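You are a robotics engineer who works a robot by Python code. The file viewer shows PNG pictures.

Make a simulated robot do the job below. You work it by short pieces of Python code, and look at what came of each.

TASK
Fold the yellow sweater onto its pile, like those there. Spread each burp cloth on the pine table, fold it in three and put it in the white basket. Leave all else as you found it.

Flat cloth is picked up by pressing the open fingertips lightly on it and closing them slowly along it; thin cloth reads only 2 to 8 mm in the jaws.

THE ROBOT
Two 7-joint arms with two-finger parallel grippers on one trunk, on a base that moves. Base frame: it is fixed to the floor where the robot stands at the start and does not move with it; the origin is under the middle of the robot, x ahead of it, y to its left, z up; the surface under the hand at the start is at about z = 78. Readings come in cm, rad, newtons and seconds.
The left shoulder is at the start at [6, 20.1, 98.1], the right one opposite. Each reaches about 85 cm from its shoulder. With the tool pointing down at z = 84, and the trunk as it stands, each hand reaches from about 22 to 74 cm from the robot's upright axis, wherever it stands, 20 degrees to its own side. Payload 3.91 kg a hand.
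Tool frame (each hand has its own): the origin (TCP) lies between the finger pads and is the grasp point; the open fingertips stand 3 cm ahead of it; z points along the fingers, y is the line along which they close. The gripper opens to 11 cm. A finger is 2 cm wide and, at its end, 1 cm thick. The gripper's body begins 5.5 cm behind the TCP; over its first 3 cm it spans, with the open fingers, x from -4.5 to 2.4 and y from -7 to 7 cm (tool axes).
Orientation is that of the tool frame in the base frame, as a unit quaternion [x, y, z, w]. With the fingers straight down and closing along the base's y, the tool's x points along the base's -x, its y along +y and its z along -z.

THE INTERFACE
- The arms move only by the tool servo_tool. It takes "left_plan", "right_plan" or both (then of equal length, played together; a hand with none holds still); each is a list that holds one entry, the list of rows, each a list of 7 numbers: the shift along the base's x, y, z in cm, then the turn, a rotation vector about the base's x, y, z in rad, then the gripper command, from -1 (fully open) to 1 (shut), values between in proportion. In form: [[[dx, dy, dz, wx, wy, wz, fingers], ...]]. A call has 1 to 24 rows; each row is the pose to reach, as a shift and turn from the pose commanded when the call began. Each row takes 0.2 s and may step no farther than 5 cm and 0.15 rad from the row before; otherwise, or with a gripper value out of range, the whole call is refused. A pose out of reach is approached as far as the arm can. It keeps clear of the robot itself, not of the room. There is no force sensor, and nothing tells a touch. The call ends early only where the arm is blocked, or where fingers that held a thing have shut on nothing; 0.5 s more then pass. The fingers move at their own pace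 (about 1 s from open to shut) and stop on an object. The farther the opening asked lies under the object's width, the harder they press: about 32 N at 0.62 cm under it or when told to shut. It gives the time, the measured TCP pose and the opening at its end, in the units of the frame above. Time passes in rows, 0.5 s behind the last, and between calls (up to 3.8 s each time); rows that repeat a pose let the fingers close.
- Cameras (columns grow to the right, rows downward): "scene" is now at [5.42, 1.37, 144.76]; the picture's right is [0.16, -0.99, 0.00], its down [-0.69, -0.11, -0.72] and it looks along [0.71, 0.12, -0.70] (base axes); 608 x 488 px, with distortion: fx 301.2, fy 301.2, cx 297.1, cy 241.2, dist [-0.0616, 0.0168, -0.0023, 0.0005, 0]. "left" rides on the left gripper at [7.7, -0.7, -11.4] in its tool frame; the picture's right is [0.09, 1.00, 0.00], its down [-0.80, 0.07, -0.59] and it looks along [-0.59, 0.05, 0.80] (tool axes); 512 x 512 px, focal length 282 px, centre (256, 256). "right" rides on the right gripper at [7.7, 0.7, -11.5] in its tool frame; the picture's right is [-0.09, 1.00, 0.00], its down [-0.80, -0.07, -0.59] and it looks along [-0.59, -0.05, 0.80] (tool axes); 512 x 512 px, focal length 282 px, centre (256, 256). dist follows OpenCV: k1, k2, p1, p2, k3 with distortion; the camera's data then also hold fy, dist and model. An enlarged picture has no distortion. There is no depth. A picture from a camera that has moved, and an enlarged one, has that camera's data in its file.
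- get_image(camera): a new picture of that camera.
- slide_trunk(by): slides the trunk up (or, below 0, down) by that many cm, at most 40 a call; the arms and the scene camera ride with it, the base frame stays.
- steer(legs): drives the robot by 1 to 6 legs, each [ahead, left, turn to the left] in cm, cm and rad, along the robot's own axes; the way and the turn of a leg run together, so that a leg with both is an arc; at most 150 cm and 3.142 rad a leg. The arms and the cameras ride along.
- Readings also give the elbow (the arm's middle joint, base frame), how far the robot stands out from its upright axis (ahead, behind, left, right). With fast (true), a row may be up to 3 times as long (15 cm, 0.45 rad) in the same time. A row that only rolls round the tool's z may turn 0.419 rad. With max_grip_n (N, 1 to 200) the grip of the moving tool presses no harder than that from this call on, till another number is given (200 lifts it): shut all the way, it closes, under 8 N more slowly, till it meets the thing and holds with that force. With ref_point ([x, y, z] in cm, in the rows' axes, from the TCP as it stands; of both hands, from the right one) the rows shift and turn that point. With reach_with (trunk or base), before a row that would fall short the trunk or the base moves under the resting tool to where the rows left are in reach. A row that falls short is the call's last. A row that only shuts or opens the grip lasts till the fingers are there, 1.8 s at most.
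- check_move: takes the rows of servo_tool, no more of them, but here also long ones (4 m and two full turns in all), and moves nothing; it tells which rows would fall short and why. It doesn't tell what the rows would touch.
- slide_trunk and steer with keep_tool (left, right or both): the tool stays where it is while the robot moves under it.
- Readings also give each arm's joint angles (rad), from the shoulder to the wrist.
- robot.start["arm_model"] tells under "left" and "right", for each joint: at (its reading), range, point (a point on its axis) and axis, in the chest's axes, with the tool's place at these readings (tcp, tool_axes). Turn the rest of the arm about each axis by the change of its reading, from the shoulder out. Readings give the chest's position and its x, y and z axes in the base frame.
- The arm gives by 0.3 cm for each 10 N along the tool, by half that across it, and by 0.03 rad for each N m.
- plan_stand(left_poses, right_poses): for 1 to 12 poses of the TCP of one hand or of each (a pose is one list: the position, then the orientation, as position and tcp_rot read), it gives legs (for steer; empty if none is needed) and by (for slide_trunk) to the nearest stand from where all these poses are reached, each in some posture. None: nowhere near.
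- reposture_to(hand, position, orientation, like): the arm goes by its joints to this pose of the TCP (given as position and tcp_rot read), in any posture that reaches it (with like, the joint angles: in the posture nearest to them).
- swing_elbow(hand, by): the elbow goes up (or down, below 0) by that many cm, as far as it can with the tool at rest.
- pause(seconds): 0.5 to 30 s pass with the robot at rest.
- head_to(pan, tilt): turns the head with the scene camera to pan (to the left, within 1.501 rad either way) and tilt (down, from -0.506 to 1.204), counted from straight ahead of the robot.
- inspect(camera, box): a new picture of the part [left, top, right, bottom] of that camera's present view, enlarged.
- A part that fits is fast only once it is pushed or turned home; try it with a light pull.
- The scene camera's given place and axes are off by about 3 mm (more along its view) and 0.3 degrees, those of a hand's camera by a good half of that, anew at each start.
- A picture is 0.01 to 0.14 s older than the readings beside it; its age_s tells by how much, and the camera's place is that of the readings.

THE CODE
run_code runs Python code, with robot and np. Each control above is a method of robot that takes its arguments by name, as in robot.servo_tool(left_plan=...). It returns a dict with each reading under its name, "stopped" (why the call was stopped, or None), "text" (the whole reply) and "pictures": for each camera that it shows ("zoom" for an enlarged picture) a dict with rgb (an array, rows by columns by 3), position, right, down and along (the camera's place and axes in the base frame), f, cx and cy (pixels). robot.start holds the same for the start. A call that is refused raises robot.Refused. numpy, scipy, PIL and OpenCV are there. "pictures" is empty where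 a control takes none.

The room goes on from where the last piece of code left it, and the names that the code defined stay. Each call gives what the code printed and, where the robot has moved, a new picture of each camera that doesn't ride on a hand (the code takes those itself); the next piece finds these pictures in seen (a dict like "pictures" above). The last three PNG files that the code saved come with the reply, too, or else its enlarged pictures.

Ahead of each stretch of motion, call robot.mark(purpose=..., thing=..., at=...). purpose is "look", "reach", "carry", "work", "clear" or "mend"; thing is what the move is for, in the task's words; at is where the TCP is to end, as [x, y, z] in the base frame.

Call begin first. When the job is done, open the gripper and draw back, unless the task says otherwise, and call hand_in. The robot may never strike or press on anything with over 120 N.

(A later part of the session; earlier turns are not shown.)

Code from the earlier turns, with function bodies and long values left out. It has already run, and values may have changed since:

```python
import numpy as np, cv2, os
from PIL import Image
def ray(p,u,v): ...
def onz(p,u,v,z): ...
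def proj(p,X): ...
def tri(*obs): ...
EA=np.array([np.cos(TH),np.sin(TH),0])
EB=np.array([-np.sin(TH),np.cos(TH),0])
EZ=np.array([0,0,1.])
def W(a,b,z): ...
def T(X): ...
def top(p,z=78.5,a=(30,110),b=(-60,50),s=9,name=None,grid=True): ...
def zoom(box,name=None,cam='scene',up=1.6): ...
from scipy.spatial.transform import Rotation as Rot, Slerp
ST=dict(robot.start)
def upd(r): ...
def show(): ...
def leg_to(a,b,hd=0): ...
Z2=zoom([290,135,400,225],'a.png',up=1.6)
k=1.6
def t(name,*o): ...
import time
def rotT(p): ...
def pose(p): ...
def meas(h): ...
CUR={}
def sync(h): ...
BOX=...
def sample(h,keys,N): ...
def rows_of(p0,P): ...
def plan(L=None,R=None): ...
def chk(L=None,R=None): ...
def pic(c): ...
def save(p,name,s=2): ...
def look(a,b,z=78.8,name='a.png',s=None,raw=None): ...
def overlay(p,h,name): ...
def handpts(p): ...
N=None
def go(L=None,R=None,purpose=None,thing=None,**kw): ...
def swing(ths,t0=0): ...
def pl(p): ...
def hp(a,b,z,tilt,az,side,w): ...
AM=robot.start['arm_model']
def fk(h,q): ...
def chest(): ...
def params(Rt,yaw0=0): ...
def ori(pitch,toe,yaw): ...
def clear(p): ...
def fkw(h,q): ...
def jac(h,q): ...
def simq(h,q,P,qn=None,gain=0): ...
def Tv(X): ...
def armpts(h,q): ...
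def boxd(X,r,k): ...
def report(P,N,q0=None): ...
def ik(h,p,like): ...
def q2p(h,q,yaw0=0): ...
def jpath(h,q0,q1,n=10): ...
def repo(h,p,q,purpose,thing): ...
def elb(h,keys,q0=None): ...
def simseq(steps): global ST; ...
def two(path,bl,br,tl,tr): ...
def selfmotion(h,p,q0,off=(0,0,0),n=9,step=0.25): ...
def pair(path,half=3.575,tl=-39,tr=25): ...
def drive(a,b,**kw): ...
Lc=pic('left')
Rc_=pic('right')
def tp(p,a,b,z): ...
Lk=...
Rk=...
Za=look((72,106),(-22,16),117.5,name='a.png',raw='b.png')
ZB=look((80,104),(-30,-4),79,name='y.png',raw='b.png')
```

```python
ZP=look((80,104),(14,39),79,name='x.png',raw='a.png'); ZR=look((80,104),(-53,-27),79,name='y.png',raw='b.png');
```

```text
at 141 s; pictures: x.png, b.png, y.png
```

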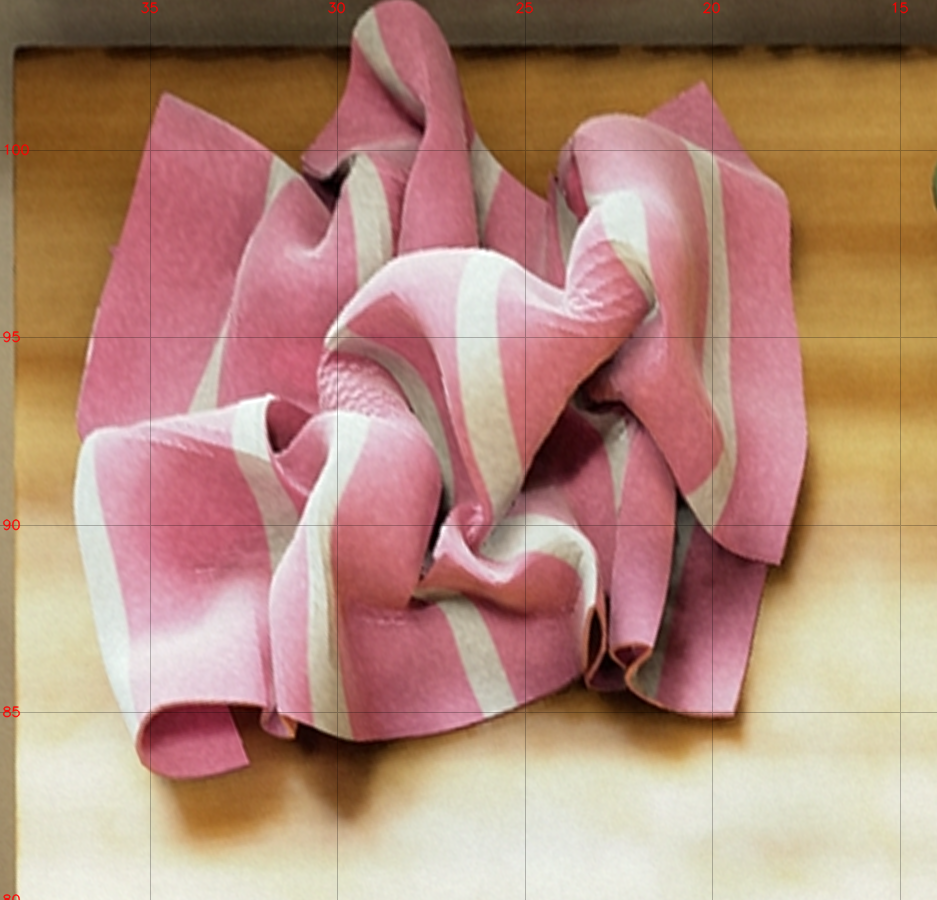

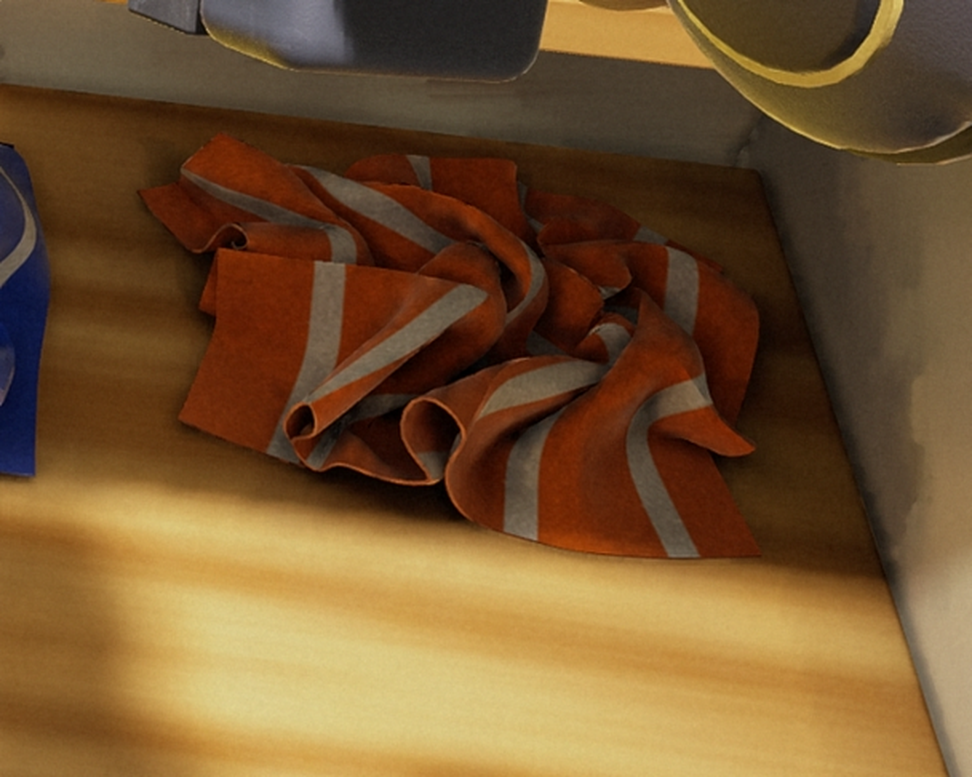

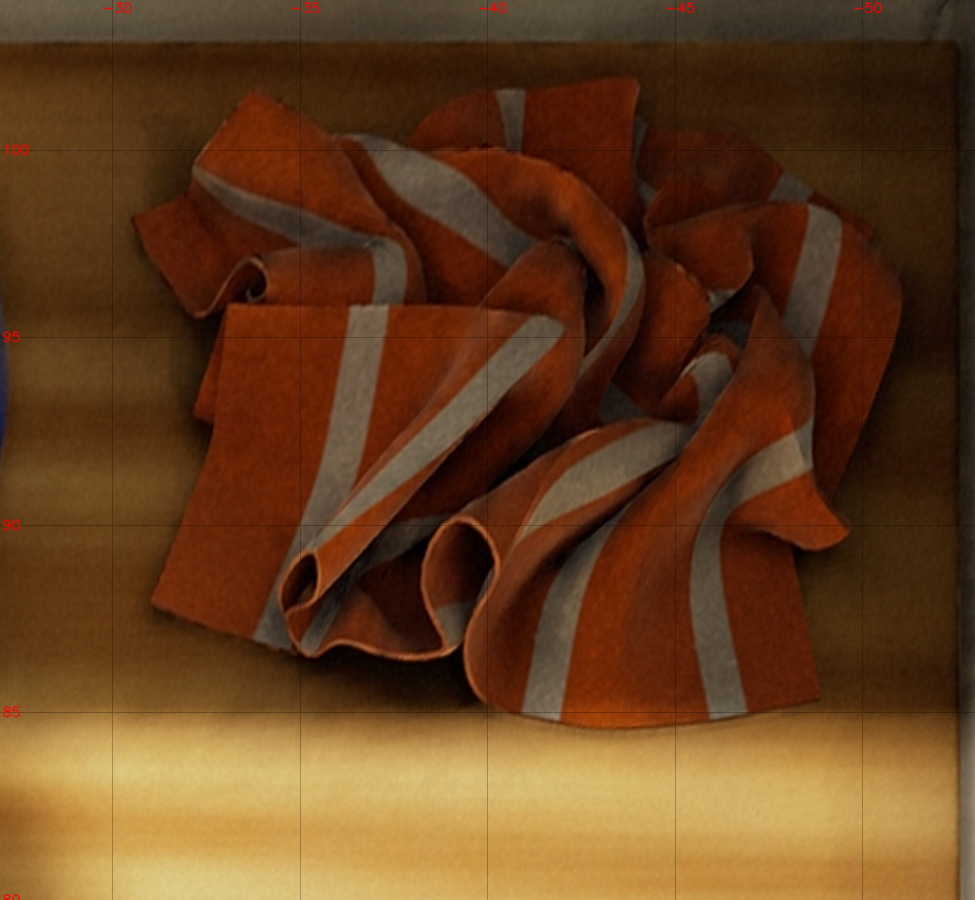

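```python
def lean(az,tilt,dy=0): return [az+dy,tilt*np.cos(np.radians(az)),tilt*np.sin(np.radians(az))]
Lk=[(5,[64,8,112,*ori(45,-22,60),4.5]),(11,[68,0,93,*lean(-22,32,25)]),(17,[83,-6.5,82.5,*lean(-27,30),3.8])]
Rk=[(5,[63,-21,112,*ori(45,12,70),4.5]),(11,[66,-27,93,*lean(18,32,22)]),(17,[81,-27.5,82.5,*lean(25,30),3.4])]
chk(Lk,Rk)
simseq([('go',Lk,Rk),('go',[(5,[88.6,-9.3,78.3])],[(5,[86.6,-25.6,78.3])])])
```

```text
left 21 rows; hand: {'shelf': 0.2} arm: {'shelf': 0.9} end elb [ 54.  17. 120.] q [ 0.03  1.31  0.44  1.18 -1.29  0.52  0.55] lim {} dq 0.31
  right 21 rows; hand: {'shelf': 1.3, 'bskF': 3.1} arm: {'shelf': 2.3, 'bskF': 3.6} end elb [ 50. -39. 126.] q [ 0.23  1.05  0.09  1.38 -0.37  0.24 -0.38] lim {} dq 0.16
every row is in reach
  left 21 rows; hand: {'shelf': 0.2} arm: {'shelf': 0.9} end elb [ 54.  17. 120.] q [ 0.03  1.31  0.44  1.18 -1.29  0.52  0.55] lim {} dq 0.31
  right 21 rows; hand: {'shelf': 1.3, 'bskF': 3.1} arm: {'shelf': 2.3, 'bskF': 3.6} end elb [ 50. -39. 126.] q [ 0.23  1.05  0.09  1.38 -0.37  0.24 -0.38] lim {} dq 0.16
   -> BAD
  left 5 rows; hand: {'shelf': 0.9, 'table': -0.2} arm: {'shelf': 0.9} end elb [ 55.  13. 112.] q [-0.02  1.59  0.56  0.71 -1.18  0.63  0.24] lim {} dq 0.11
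  right 5 rows; hand: {'shelf': 1.5, 'bskF': 3.5, 'table': -0.2} arm: {'shelf': 1.5, 'bskF': 3.0} end elb [ 53. -37. 119.] q [ 0.21  1.27  0.12  1.05 -0.36  0.35 -0.41] lim {} dq 0.08
  hands apart 5.8 arms 5.8
   -> ok
at 141 s; pictures: scene
```

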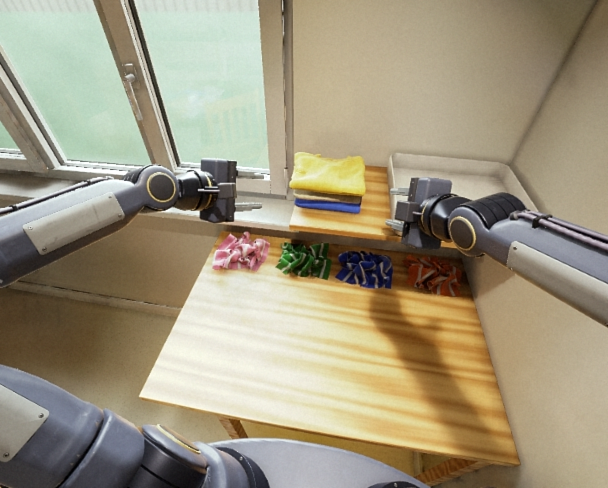

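```python
robot.mark(purpose='reach',thing='blue burp cloth',at=pose(CUR['left'])[0].round(1).tolist())
drive(19,-10,keep_tool='both')
Lk=[(5,[64,6,112,*ori(45,-22,60),4.5]),(11,[68,-1,92,*lean(-22,38,25)]),(17,[83,-6.5,81.8,*lean(-27,40),3.8])]
Rk=[(5,[63,-21,112,*ori(45,10,70),4.5]),(11,[66,-27,92,*lean(14,38,22)]),(17,[81,-27.5,81.8,*lean(22,40),3.4])]
simseq([('go',Lk,Rk),('go',[(5,[88.6,-9.3,78.4])],[(5,[86.6,-25.6,78.4])])]); chk(Lk,Rk);
```

```text
left T [ 68.78  12.55 123.33] w 4.87 elbow [ 24.69  34.17 135.7 ] q [1.58, 0.447, 1.78, 1.908, -0.298, 0.438, 1.326]
right T [ 67.55 -16.96 123.56] w 4.9 elbow [ 26.7  -40.31 144.3 ] q [-0.726, 0.073, -0.269, 1.998, -0.869, 0.278, -0.707]
robot [ 18.63 -10.13] 0.004 out [54.0, 29.0, 52.0, 37.0] trunk [-56.5, 2.5] stopped None t 143.0
  left 20 rows; hand: {'table': 3.2} arm: {'shelf': 3.6} end elb [ 55.   6. 127.] q [-0.28  1.2  -0.26  1.51 -0.58 -0.18  0.29] lim {} dq 1.45
  right 20 rows; hand: {'table': 3.2} arm: {'wallR': 1.1} end elb [ 53. -44. 125.] q [ 0.31  1.04  0.2   1.65 -2.85  0.19  2.08] lim {5: 0.01} dq 0.56
   -> ok
  left 5 rows; hand: {'table': -0.2} arm: {'shelf': 1.6} end elb [ 57.   7. 120.] q [-0.18  1.38 -0.11  1.17 -0.66 -0.    0.27] lim {} dq 0.08
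  right 5 rows; hand: {'table': -0.2} arm: {'shelf': 3.4, 'wallR': 1.8, 'bskF': 4.4} end elb [ 56. -40. 121.] q [ 0.21  1.21  0.12  1.37 -2.8   0.08  2.09] lim {5: 0.02} dq 0.07
  hands apart 6.6 arms 6.6
   -> ok
  left 20 rows; hand: {'table': 3.2} arm: {'shelf': 3.6} end elb [ 55.   6. 127.] q [-0.28  1.2  -0.26  1.51 -0.58 -0.18  0.29] lim {} dq 1.45
  right 20 rows; hand: {'table': 3.2} arm: {'wallR': 1.1} end elb [ 53. -44. 125.] q [ 0.31  1.04  0.2   1.65 -2.85  0.19  2.08] lim {5: 0.01} dq 0.56
every row is in reach
at 143 s; pictures: scene
```

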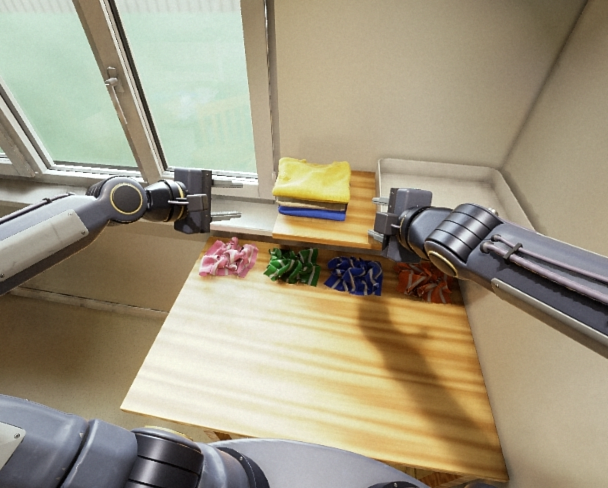

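```python
_AM={h:(np.array(AM[h]['point'],float),np.array([np.array(a)/np.linalg.norm(a) for a in AM[h]['axis']]),np.array(AM[h]['at']),np.array(AM[h]['tcp']),Rot.from_matrix(np.array(AM[h]['tool_axes']).T).as_matrix(),np.array(AM[h]['range'])) for h in AM if h in('left','right')}
def fkf(h,q):
    P,A,at,tcp,R0m,_=_AM[h]; R=np.eye(3); t_=np.zeros(3); pts=np.empty((7,3)); axs=np.empty((7,3))
    for i in range(7):
        pts[i]=R@P[i]+t_; axs[i]=R@A[i]; Ri=cv2.Rodrigues(A[i]*(q[i]-at[i]))[0]; t_=R@(P[i]-Ri@P[i])+t_; R=R@Ri
    return R@tcp+t_,R@R0m,pts,axs
def chestm(): return np.array(ST['chest position']),Rot.from_matrix(np.array(ST['chest axes']).T).as_matrix()
def simq(h,q,P,qn=None,gain=0):
    q=np.array(q,float); out=[]; c,Rc=chestm(); I6=np.eye(6)
    for p in P:
        Xt,Rt=pose(p); Xt=Rc.T@(Xt-c); Rt=Rc.T@Rt.as_matrix()
        for it in range(4):
            X,R,pts,axs=fkf(h,q); J=np.vstack([np.cross(axs,X-pts).T/100,axs.T]); e=np.r_[(Xt-X)/100,cv2.Rodrigues(Rt@R.T)[0].ravel()]
            Jp=J.T@np.linalg.inv(J@J.T+1e-5*I6); dq=Jp@(e*(0.5 if it==0 else 1))
            if qn is not None and it==0: dq+=gain*(np.eye(7)-Jp@J)@(qn-q)
            q+=dq
        out.append(q.copy())
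    return np.array(out)
def armpts(h,q):
    c,Rc=chestm(); pts=Tv(c+fkf(h,q)[2]@Rc.T); s,e,w=pts[1],pts[3],pts[5]
    X=[s+(e-s)*u for u in(.5,.75)]+[e]+[e+(w-e)*u for u in(.2,.35,.5,.65,.8,.9)]
    return np.array(X),np.array([6,6,7.2,6,5.5,5.3,5,4.8,4.6])
def mind(X,r,skip=()):
    return min(boxd(X,r,k) for k in BOX if k not in skip)
def cost(h,keys,free_until,eb=None):
    P,n_=plan(*((keys,None) if h=='left' else (None,keys))); P=P[h]; Q=simq(h,ST[h+'_joint angles'],P); rg=_AM[h][5]
    Q0=np.vstack([ST[h+'_joint angles'],Q]); d=np.abs(np.diff(Q0,axis=0)); c=0.15*n_+3*(d**2).sum()+20*(np.maximum(d-0.22,0)**2).sum()
    c+=60*(np.maximum(0.25-np.minimum(Q-rg[:,0],rg[:,1]-Q),0)**2).sum()
    nf=int(free_until/keys[-1][0]*n_); c0=chestm()[0]; ca,cb,cz=Tv(c0)
    for i,(p,q) in enumerate(zip(P,Q)):
        X,r=armpts(h,q); c+=0.3*max(0,4-mind(X,r))**2
        if i<nf:
            Y,s=handpts(p); c+=0.3*max(0,2.8-mind(Y,s))**2
            c+=0.1*max(0,(ca+19)-(Y[:,0]-s)[Y[:,2]<cz+12].min(initial=999))**2
    e=armpts(h,Q[-1])[0][2]; eb=eb if eb is not None else (cb+24 if h=='left' else -38)
    return c+0.02*(e[1]-eb)**2+0.5*Q[-1][4]**2
def tune(h,keys,idx,iters=160,sig=(2,3,2,8,7,7),eb=None,seed=0,free_until=None):
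    rng=np.random.default_rng(seed); base=[(t_,list(p)) for t_,p in keys]; fu=free_until or keys[max(idx)+1][0]-1
    def mk(D):
        K=[(t_,list(p)) for t_,p in base]
        for j,i in enumerate(idx):
            for m in range(6): K[i][1][m]+=D[j,m]*sig[m]
        return K
    f=lambda D: cost(h,mk(D),fu,eb)+0.04*(D**2).sum()
    D=np.zeros((len(idx),6)); best=f(D); c0=best
    for it in range(iters):
        Dn=D+rng.normal(size=D.shape)*(rng.random(D.shape)<0.45)*(1.2 if it<iters/2 else 0.5); c=f(Dn)
        if c<best: best,D=c,Dn
    print(h,'cost',round(c0,1),'->',round(best,1)); return mk(D)
t0=time.time()
Lk2=tune('left',Lk,[0,1]); Rk2=tune('right',Rk,[0,1]); print(time.time()-t0)
for k_ in Lk2+Rk2: print(k_[0],np.array(k_[1]).round(0))
simseq([('go',Lk2,Rk2),('go',[(5,[88.6,-9.3,78.4])],[(5,[86.6,-25.6,78.4])])]); chk(Lk2,Rk2);
```

```text
left cost 60.9 -> 8.1
right cost 51.8 -> 4.8
9.167100667953491
5 [ 69.   2. 111.  44.  34. -28.   4.]
11 [ 68.  -1.  93.   6.  20. -18.]
17 [ 83.  -6.  82. -27.  36. -18.   4.]
5 [ 65. -18. 113.  61.  38.  18.   4.]
11 [ 65. -32.  93.  21.  22.   2.]
17 [ 81. -28.  82.  22.  37.  15.   3.]
  left 20 rows; hand: {'shelf': 3.2, 'table': 3.2} arm: {'shelf': 4.0} end elb [ 56.  19. 121.] q [ 0.19  1.24  0.44  1.51 -2.16  0.37  1.35] lim {} dq 0.16
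  right 20 rows; hand: {'table': 3.2} arm: {} end elb [ 54. -39. 127.] q [ 0.11  1.03 -0.08  1.65 -0.52 -0.21 -0.09] lim {} dq 0.1
   -> ok
  left 5 rows; hand: {'table': -0.2} arm: {'shelf': 2.1} end elb [ 58.  13. 117.] q [ 0.03  1.39  0.27  1.17 -1.75  0.22  1.04] lim {} dq 0.12
  right 5 rows; hand: {'table': -0.2} arm: {'shelf': 3.1, 'bskF': 4.1} end elb [ 56. -38. 122.] q [ 0.13  1.21 -0.01  1.37 -0.54 -0.09 -0.07] lim {} dq 0.07
  hands apart 6.6 arms 6.6
   -> ok
  left 20 rows; hand: {'shelf': 3.2, 'table': 3.2} arm: {'shelf': 4.0} end elb [ 56.  19. 121.] q [ 0.19  1.24  0.44  1.51 -2.16  0.37  1.35] lim {} dq 0.16
  right 20 rows; hand: {'table': 3.2} arm: {} end elb [ 54. -39. 127.] q [ 0.11  1.03 -0.08  1.65 -0.52 -0.21 -0.09] lim {} dq 0.1
every row is in reach
at 143 s; pictures: scene
```

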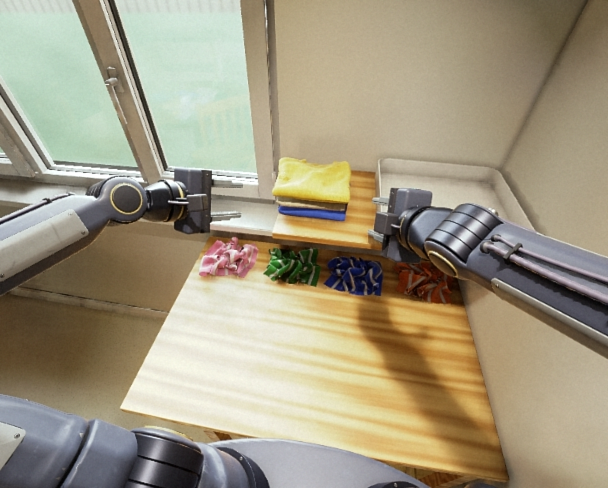

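```python
go(Lk2,Rk2,'reach','blue burp cloth'); show()
def bright(p,name,g=0.7,s=2):
    im=(255*(p['rgb']/255.)**g).astype(np.uint8); im=Image.fromarray(im); im.resize((int(im.width*s),int(im.height*s)),Image.LANCZOS).save(name)
Lc=pic('left');Rc_=pic('right'); bright(Lc,'a.png'); bright(Rc_,'b.png')
```

```text
left 20 rows; hand: {'shelf': 3.2, 'table': 3.2} arm: {'shelf': 4.0} end elb [ 56.  19. 121.] q [ 0.19  1.24  0.44  1.51 -2.16  0.37  1.35] lim {} dq 0.16
  right 20 rows; hand: {'table': 3.2} arm: {} end elb [ 54. -39. 127.] q [ 0.11  1.03 -0.08  1.65 -0.52 -0.21 -0.09] lim {} dq 0.1
  left at [ 82.9   -6.6   81.84 -27.34  35.36 -18.3    3.74] err [-0.1  -0.1   0.04 -0.34 -0.28 -0.14] elb [ 56.  20. 121.]
  right at [ 80.93 -27.58  81.8   21.89  36.77  14.92   3.39] err [-0.07 -0.08  0.   -0.11 -0.32 -0.06] elb [ 54. -39. 128.]
left T [81.19 -5.71 84.14] w 3.74 elbow [ 56.07  19.7  120.6 ] q [0.197, 1.229, 0.452, 1.525, -2.168, 0.38, 1.34]
right T [ 79.15 -28.3   84.11] w 3.39 elbow [ 53.54 -38.81 127.8 ] q [0.093, 1.021, -0.096, 1.67, -0.539, -0.218, -0.049]
robot [ 18.63 -10.11] 0.004 out [66.0, 29.0, 38.0, 35.0] trunk [-56.5, 2.5] stopped None t 147.8
at 148 s; pictures: scene, a.png, b.png
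```

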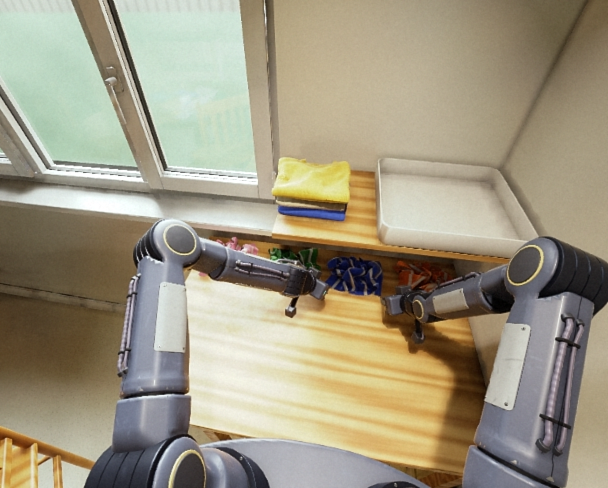

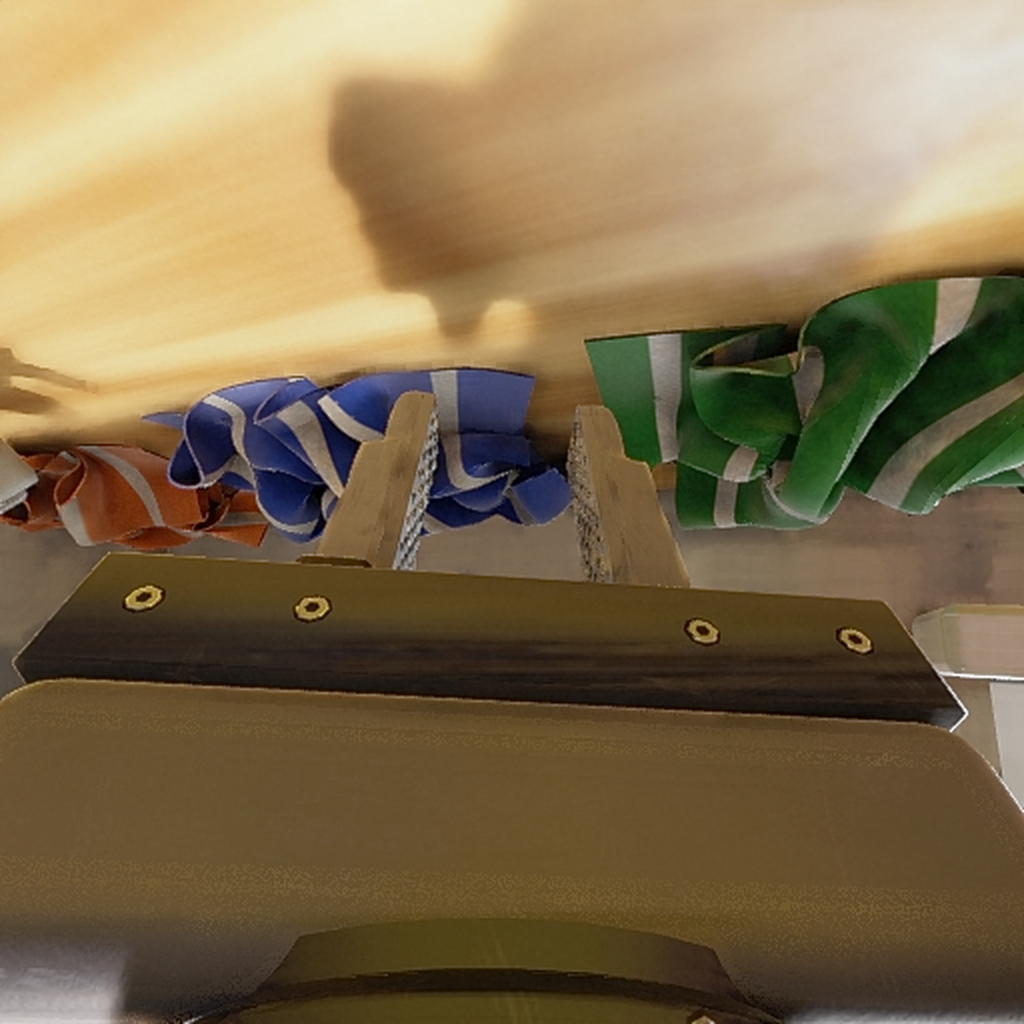

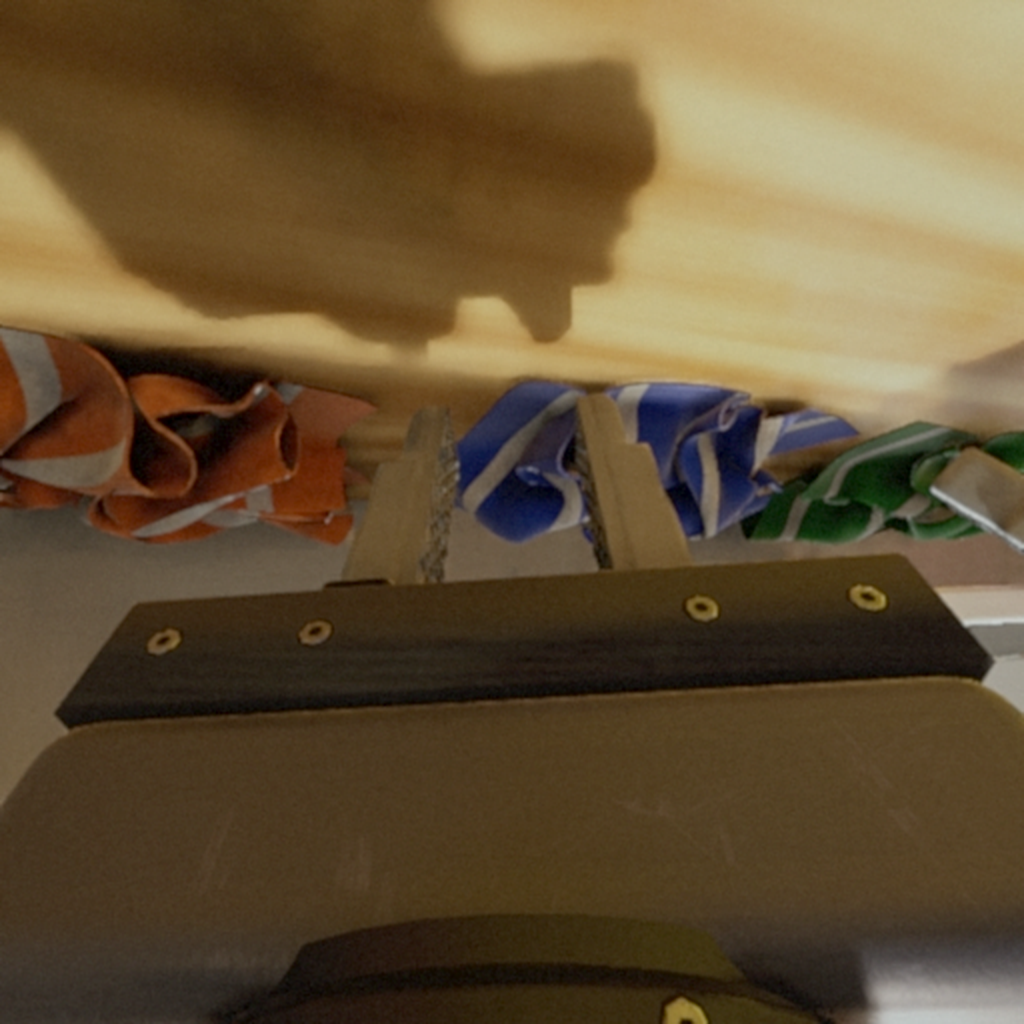

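```python
t('blue L',(Lc,534/2,377/2),(Rc_,859/2,435/2),(ZB,164/k,446/k))
t('blue R',(Lc,141/2,418/2),(Rc_,520/2,381/2),(ZB,794/k,579/k))
t('green R',(Lc,585/2,340/2),(ZB,85/k,477/k))
t('red L',(Rc_,376/2,408/2),(ZR,179/k,418/k))
t('tube top',(Lc,175/2,483/2),(Rc_,530/2,472/2),(ZB,745/k,470/k))
t('tube bottom',(Lc,186/2,425/2),(ZB,700/k,552/k))
def zr(cam,box,name,g=0.7):
    p=zoom(box,None,cam); im=(255*(p['rgb']/255.)**g).astype(np.uint8)
    if cam!='scene': im=im[::-1,::-1]
    Image.fromarray(im).resize((int(im.shape[1]*1.6),int(im.shape[0]*1.6)),Image.LANCZOS).save(name); return p
zr('right',[210,170,330,290],'a.png'); zr('left',[60,160,180,280],'b.png');
```

```text
blue L [86.59 -7.31 78.52] [0.16, 0.32, 0.45]
blue R [ 84.66 -26.07  78.56] [0.07, 0.39, 0.42]
green R [86.19 -5.24 77.55] [0.16, 0.16]
red L [ 88.34 -30.97  78.26] [0.32, 0.32]
tube top [ 86.37 -24.77  81.31] [0.37, 0.25, 0.51]
tube bottom [ 85.15 -23.49  79.07] [0.12, 0.12]
at 148 s; pictures: a.png, b.png
```

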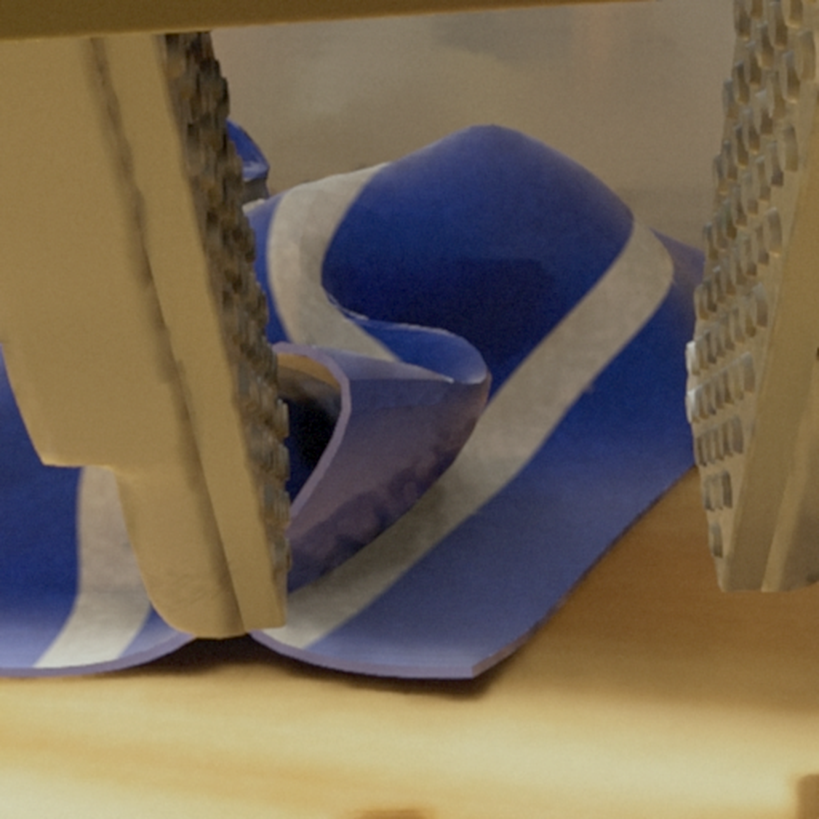

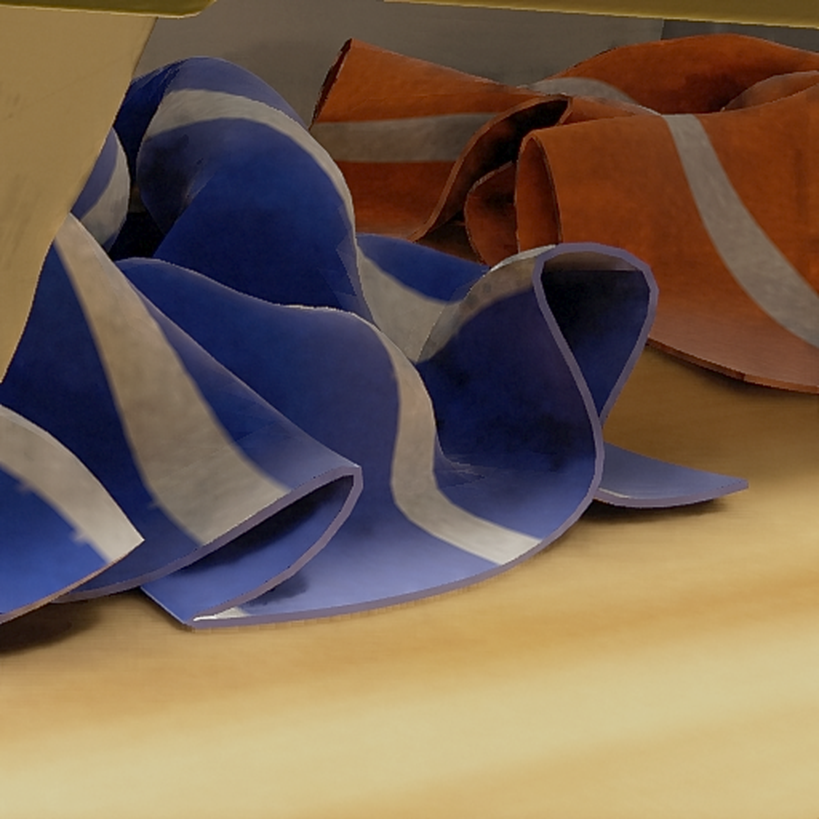

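```python
go([(4,[87.3,-8.9,79.5]),(6,[87.9,-9.2,78.35])],[(4,[85.2,-26.1,79.3,N,N,N,3.2]),(6,[86.2,-25.7,78.35])],'reach','blue burp cloth')
zr('right',[190,140,330,280],'a.png'); zr('left',[190,140,330,280],'b.png');
```

```text
left 6 rows; hand: {'table': -0.3} arm: {'shelf': 2.2} end elb [ 58.  14. 117.] q [ 0.06  1.38  0.32  1.21 -1.88  0.26  1.12] lim {} dq 0.09
  right 6 rows; hand: {'table': -0.3} arm: {'shelf': 3.3, 'bskF': 4.2} end elb [ 56. -38. 122.] q [ 0.12  1.2  -0.03  1.4  -0.56 -0.11 -0.04] lim {} dq 0.06
  hands apart 6.8 arms 6.8
  left at [ 87.9   -9.28  78.78 -27.23  35.58 -18.48   3.74] err [-0.   -0.08  0.43 -0.23 -0.06 -0.32] elb [ 58.  14. 118.]
  right at [ 85.99 -25.87  78.58  21.89  36.88  14.81   3.39] err [-0.21 -0.17  0.23 -0.11 -0.2  -0.17] elb [ 56. -38. 123.]
at 149 s; pictures: scene, a.png, b.png
```

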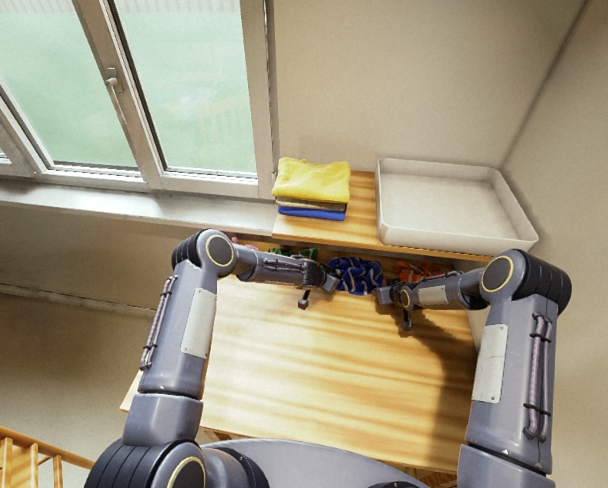

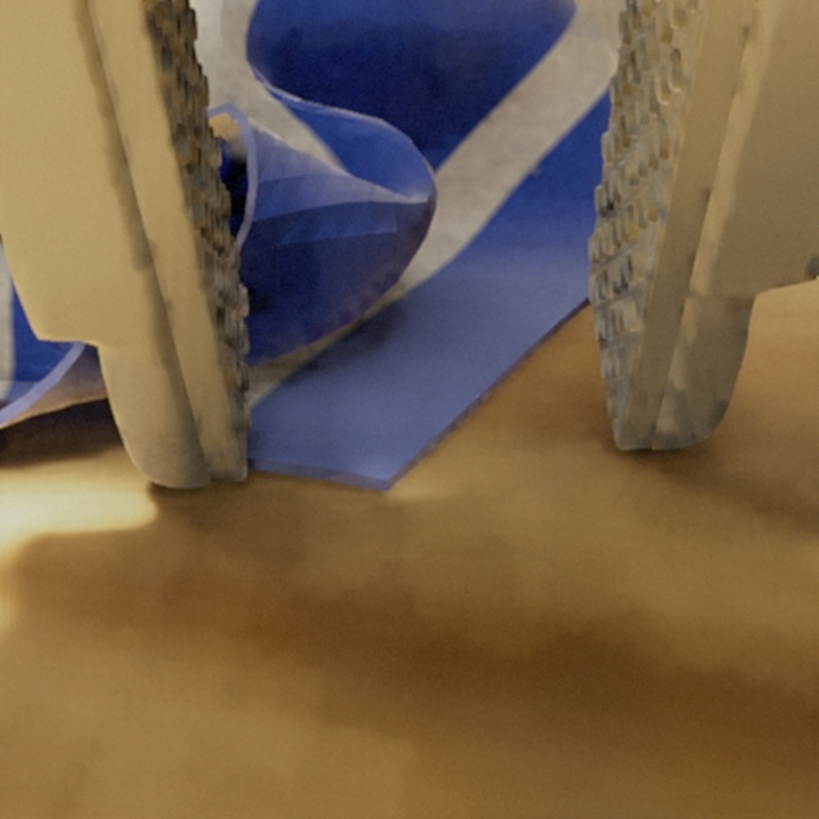

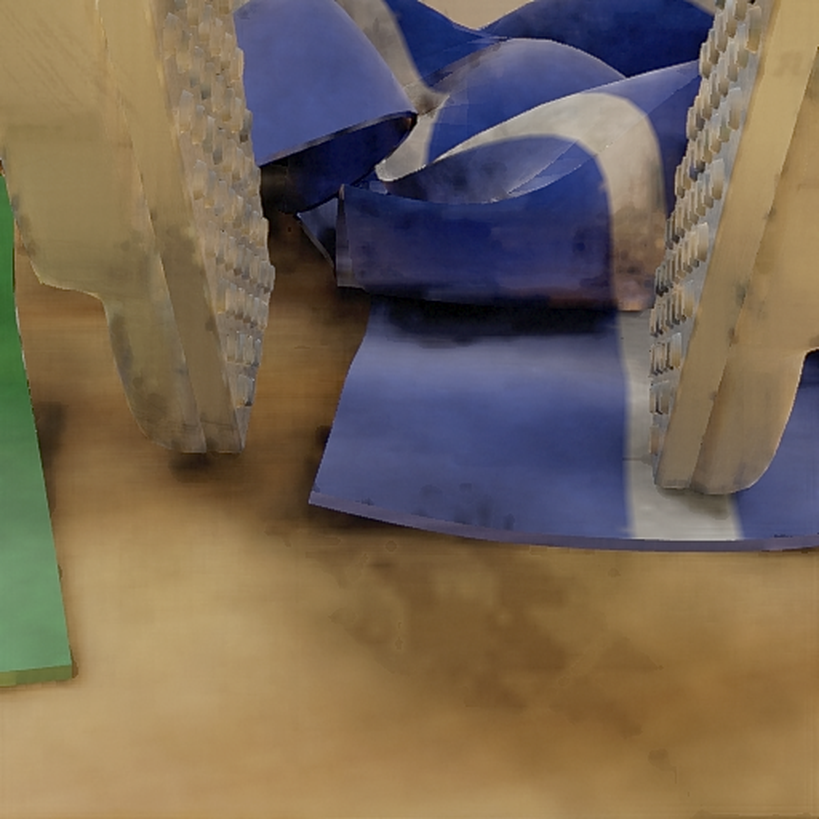

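```python
go([(3,[N,N,78.6]),(9,[N,N,78.55,N,N,N,0]),(11,[N,N,N,N,N,N,0])],[(1,[86.3,-25.7,79.0]),(2,[87.1,-25.4,78.9]),(3,[87.2,-25.4,78.55,N,N,N,3.2]),(9,[87.2,N,78.5,N,N,N,0]),(11,[N,N,N,N,N,N,0])],'reach','blue burp cloth')
zr('right',[190,140,330,280],'a.png'); zr('left',[190,140,330,280],'b.png');
```

```text
left 11 rows; hand: {'table': -0.2} arm: {'shelf': 2.4} end elb [ 58.  14. 117.] q [ 0.06  1.38  0.32  1.21 -1.86  0.26  1.1 ] lim {} dq 0.0
  right 11 rows; hand: {'table': -0.1} arm: {'shelf': 2.7, 'bskF': 3.6} end elb [ 56. -38. 122.] q [ 0.12  1.22 -0.    1.35 -0.57 -0.07 -0.04] lim {} dq 0.04
  hands apart 6.4 arms 6.4
  left at [ 87.92  -9.38  78.79 -27.23  35.58 -18.48   0.24] err [ 0.02 -0.18  0.24 -0.23 -0.06 -0.32] elb [ 58.  14. 118.]
  right at [ 87.09 -25.51  78.58  21.89  36.88  14.93   0.17] err [-0.11 -0.11  0.08 -0.11 -0.21 -0.06] elb [ 56. -38. 122.]
at 155 s; pictures: scene, a.png, b.png
```

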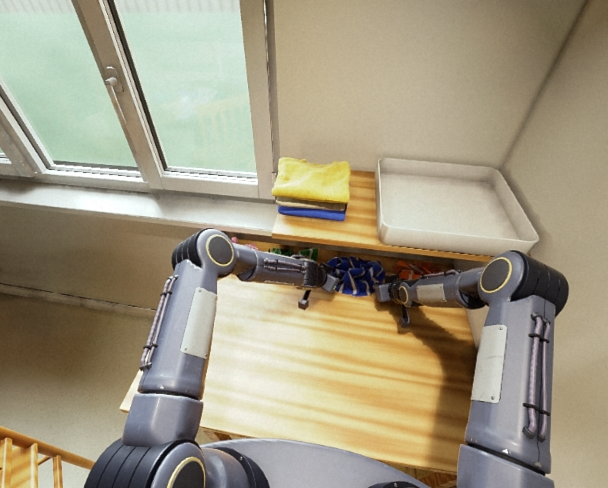

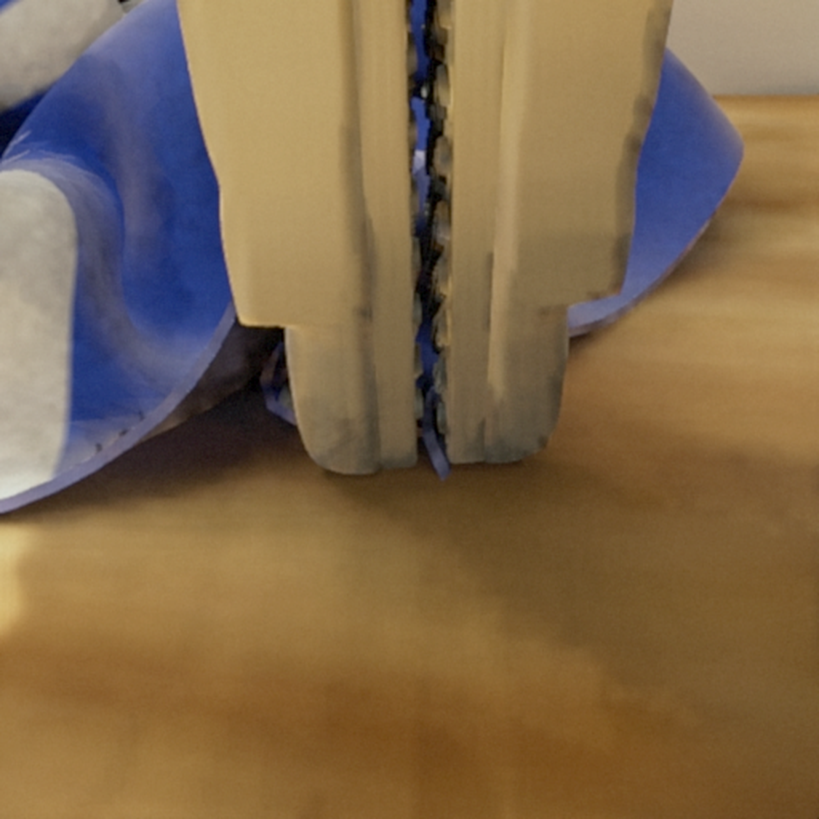

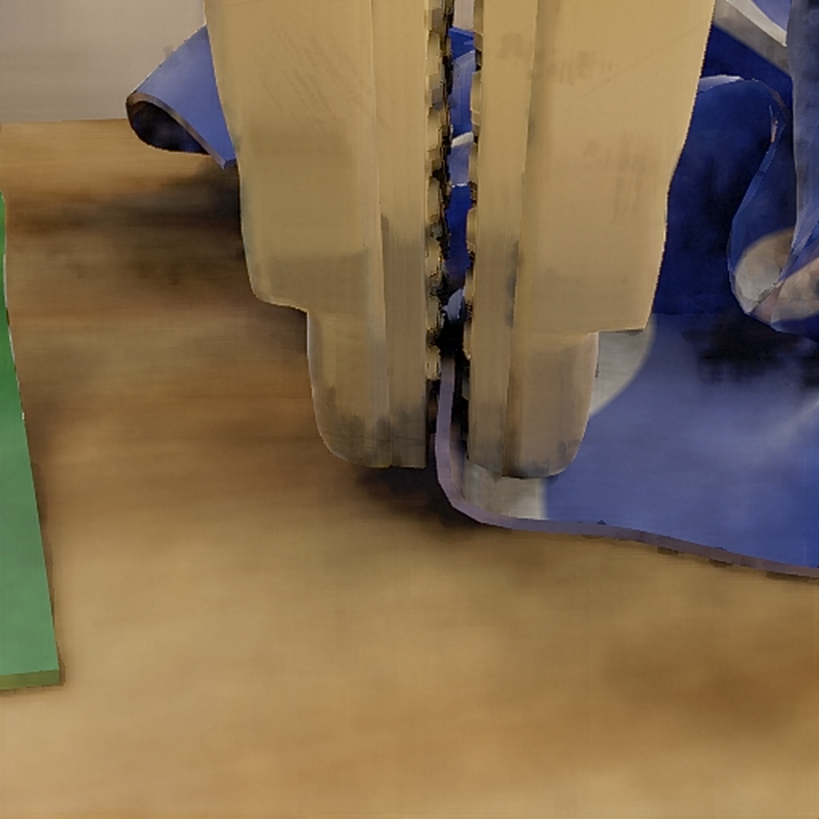

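```python
Lk=[(5,[76,-8,81,*lean(-18,38)]),(10,[64,-2,90,*lean(-8,32)]),(16,[62,1,108,*lean(0,35)])]
Rk=[(5,[76,-25.7,81,*lean(15,38)]),(10,[64,-24.5,90,*lean(6,32)]),(16,[62,-24.5,108,*lean(0,35)])]
chk(Lk,Rk);
```

```text
left 16 rows; hand: {'table': 0.2} arm: {'shelf': 3.2} end elb [ 33.  24. 142.] q [ 0.37  0.27  1.01  2.2  -1.26  0.86  1.39] lim {} dq 0.16
  right 16 rows; hand: {'table': 0.2} arm: {'shelf': 3.5, 'bskF': 4.2} end elb [ 23. -25. 145.] q [-1.68  0.52 -1.53  2.23  0.19  0.34  0.03] lim {} dq 0.24
  hands apart 6.1 arms 6.1
every row is in reach
at 155 s; pictures: scene
```

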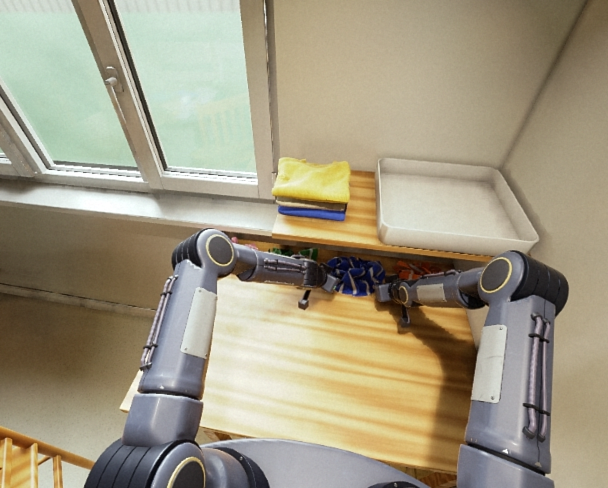

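```python
Lk=[(5,[76,-8,81,*lean(-18,38)]),(10,[67,-4,90,*lean(-8,26)]),(16,[67,-2.5,107,*lean(0,14)])]
Rk=[(5,[76,-26.5,81,*lean(14,38)]),(10,[67,-27.5,90,*lean(5,26)]),(16,[67,-28,107,*lean(0,14)])]
P,n_=plan(Lk,Rk); report(P,n_)
```

```text
left 16 rows; hand: {'table': 0.2} arm: {'shelf': 3.2} end elb [ 45.  23. 136.] q [ 0.2   0.64  0.93  1.72 -1.01  1.24  1.05] lim {} dq 0.18
  right 16 rows; hand: {'table': 0.2} arm: {'shelf': 3.5, 'bskF': 4.3} end elb [ 34. -31. 145.] q [-0.84  0.42 -0.79  1.8  -0.11  0.84  0.15] lim {} dq 0.17
  hands apart 6.4 arms 6.4
at 155 s; pictures: none, as the robot has not moved
```

```python
go(Lk,Rk,'work','blue burp cloth')
def front(p,a,b=(-38,8),z=(76,112),s=22,name='a.png'):
    zz=z[1]-np.arange(int((z[1]-z[0])*s))/s; bb=b[1]-np.arange(int((b[1]-b[0])*s))/s
    Z_,B=np.meshgrid(zz,bb,indexing='ij'); uv=proj(p,a*EA+B[...,None]*EB+Z_[...,None]*EZ).astype(np.float32)
    im=cv2.remap(p['rgb'],uv[...,0],uv[...,1],cv2.INTER_CUBIC); im=(255*(im/255.)**0.8).astype(np.uint8)
    for x in range(int(np.ceil(z[0]/5))*5,int(z[1])+1,5): y=int((z[1]-x)*s); cv2.line(im,(0,y),(25,y),(255,0,0),1); cv2.putText(im,str(x),(28,y+4),0,0.45,(255,0,0),1,cv2.LINE_AA)
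    for x in range(int(np.ceil(b[0]/5))*5,int(b[1])+1,5): y=int((b[1]-x)*s); cv2.line(im,(y,0),(y,20),(255,0,0),1); cv2.putText(im,str(x),(y-10,34),0,0.45,(255,0,0),1,cv2.LINE_AA)
    Image.fromarray(im).save(name)
Zh=zr('scene',[270,200,460,360],'b.png'); front(Zh,67.5)
```

```text
left 16 rows; hand: {'table': 0.2} arm: {'shelf': 3.2} end elb [ 45.  23. 136.] q [ 0.2   0.64  0.93  1.72 -1.01  1.24  1.05] lim {} dq 0.18
  right 16 rows; hand: {'table': 0.2} arm: {'shelf': 3.5, 'bskF': 4.3} end elb [ 34. -31. 145.] q [-0.84  0.42 -0.79  1.8  -0.11  0.84  0.15] lim {} dq 0.17
  hands apart 6.4 arms 6.4
  left at [ 66.92  -2.61 107.05  -0.27  13.77  -0.3    0.24] err [-0.08 -0.11  0.05 -0.27 -0.23 -0.3 ] elb [ 44.  23. 137.]
  right at [ 66.93 -28.13 107.01  -0.03  13.91  -0.17   0.17] err [-0.07 -0.13  0.01 -0.03 -0.09 -0.17] elb [ 34. -31. 145.]
at 159 s; pictures: scene, b.png, a.png
```

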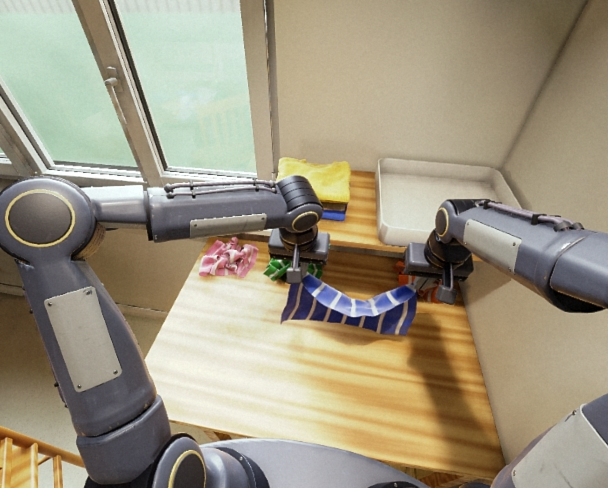

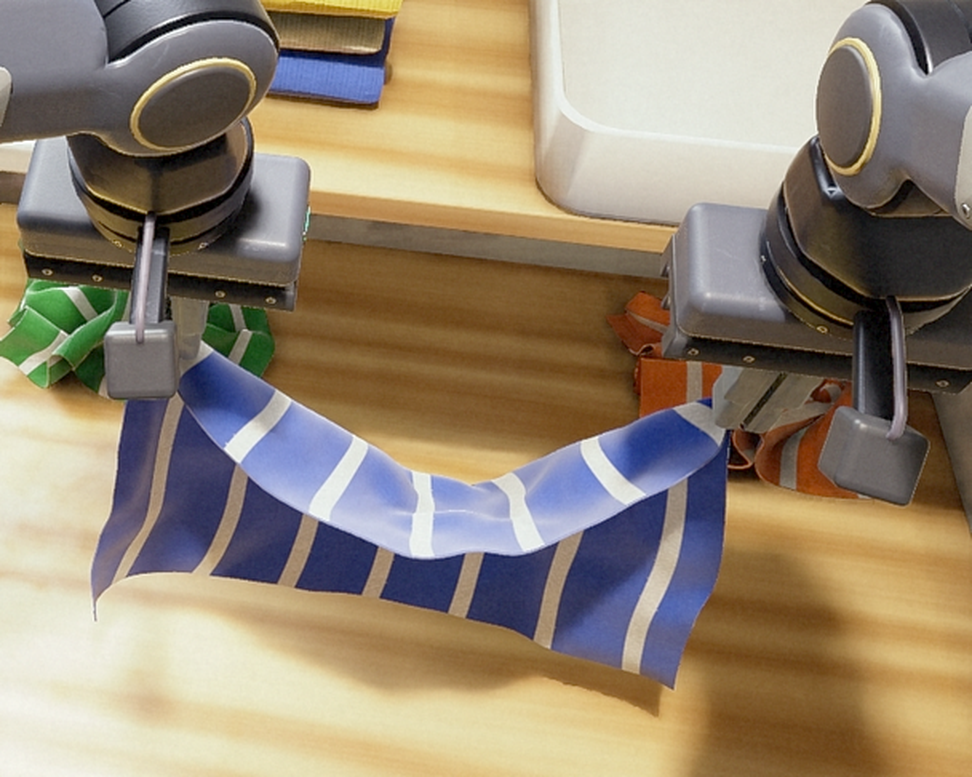

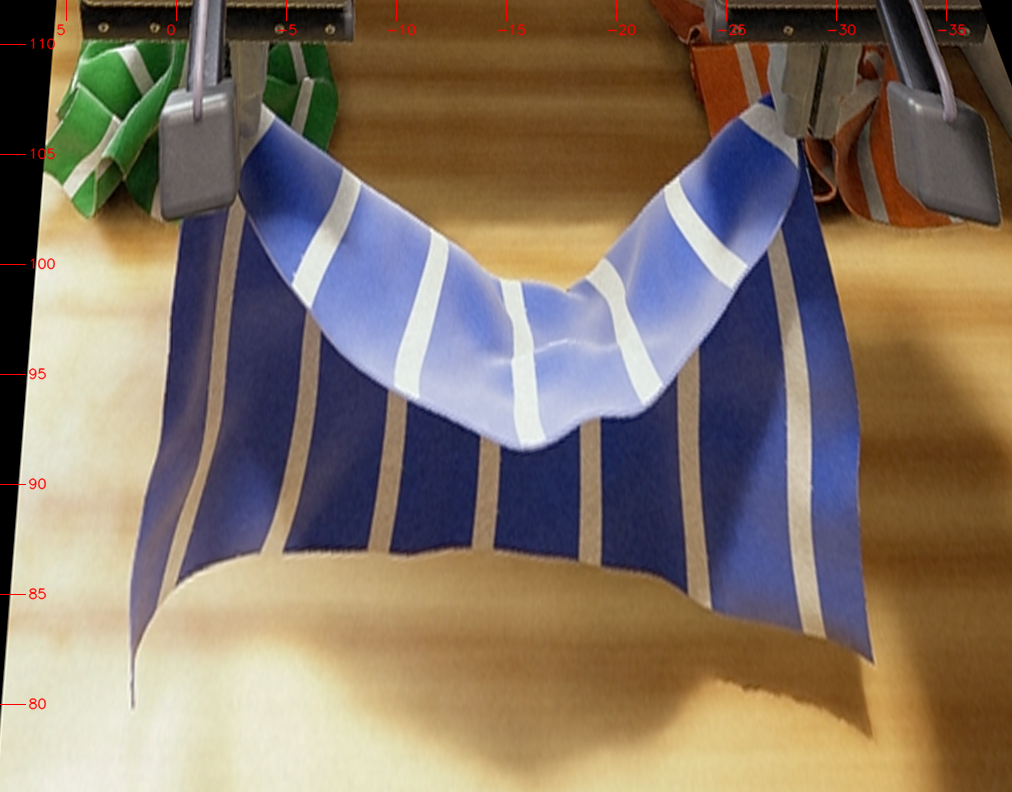

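```python
def hands2(path,bl,br):
    return [(t_,[a,bl,z,*lean(0,p)]) for t_,a,z,p in path],[(t_,[a,br,z,*lean(0,p)]) for t_,a,z,p in path]
Lk,Rk=hands2([(4,72,106,28),(7,68,102.5,24),(12,58,92.5,14),(17,49.5,82.5,6),(20,47,79.6,4)],-0.2,-30.6)
chk(Lk,Rk);
```

```text
left 20 rows; hand: {'shelf': 2.7, 'table': 1.5} arm: {} end elb [ 54.  21. 124.] q [ 0.19  1.11  0.49  2.37 -1.91  0.85  2.04] lim {} dq 0.09
  right 20 rows; hand: {'shelf': 2.7, 'bskF': 2.5, 'table': 1.5} arm: {} end elb [ 51. -30. 134.] q [-0.28  0.93 -0.46  2.44 -0.05 -0.25  0.04] lim {} dq 0.11
left hand would fall short: row 19, 20 (row 19: the arm would meet the robot's body; short by 1.6 cm and 0.017 rad; the last pose is in reach with the trunk moved by -5.0 cm; with reach_with the robot looks for a place from which the rows are in reach)
right hand would fall short: row 19, 20 (row 19: the arm would meet the robot's body; short by 1.6 cm and 0.017 rad; the last pose is in reach with the trunk moved by -5.0 cm; with reach_with the robot looks for a place from which the rows are in reach)
at 161 s; pictures: scene
```

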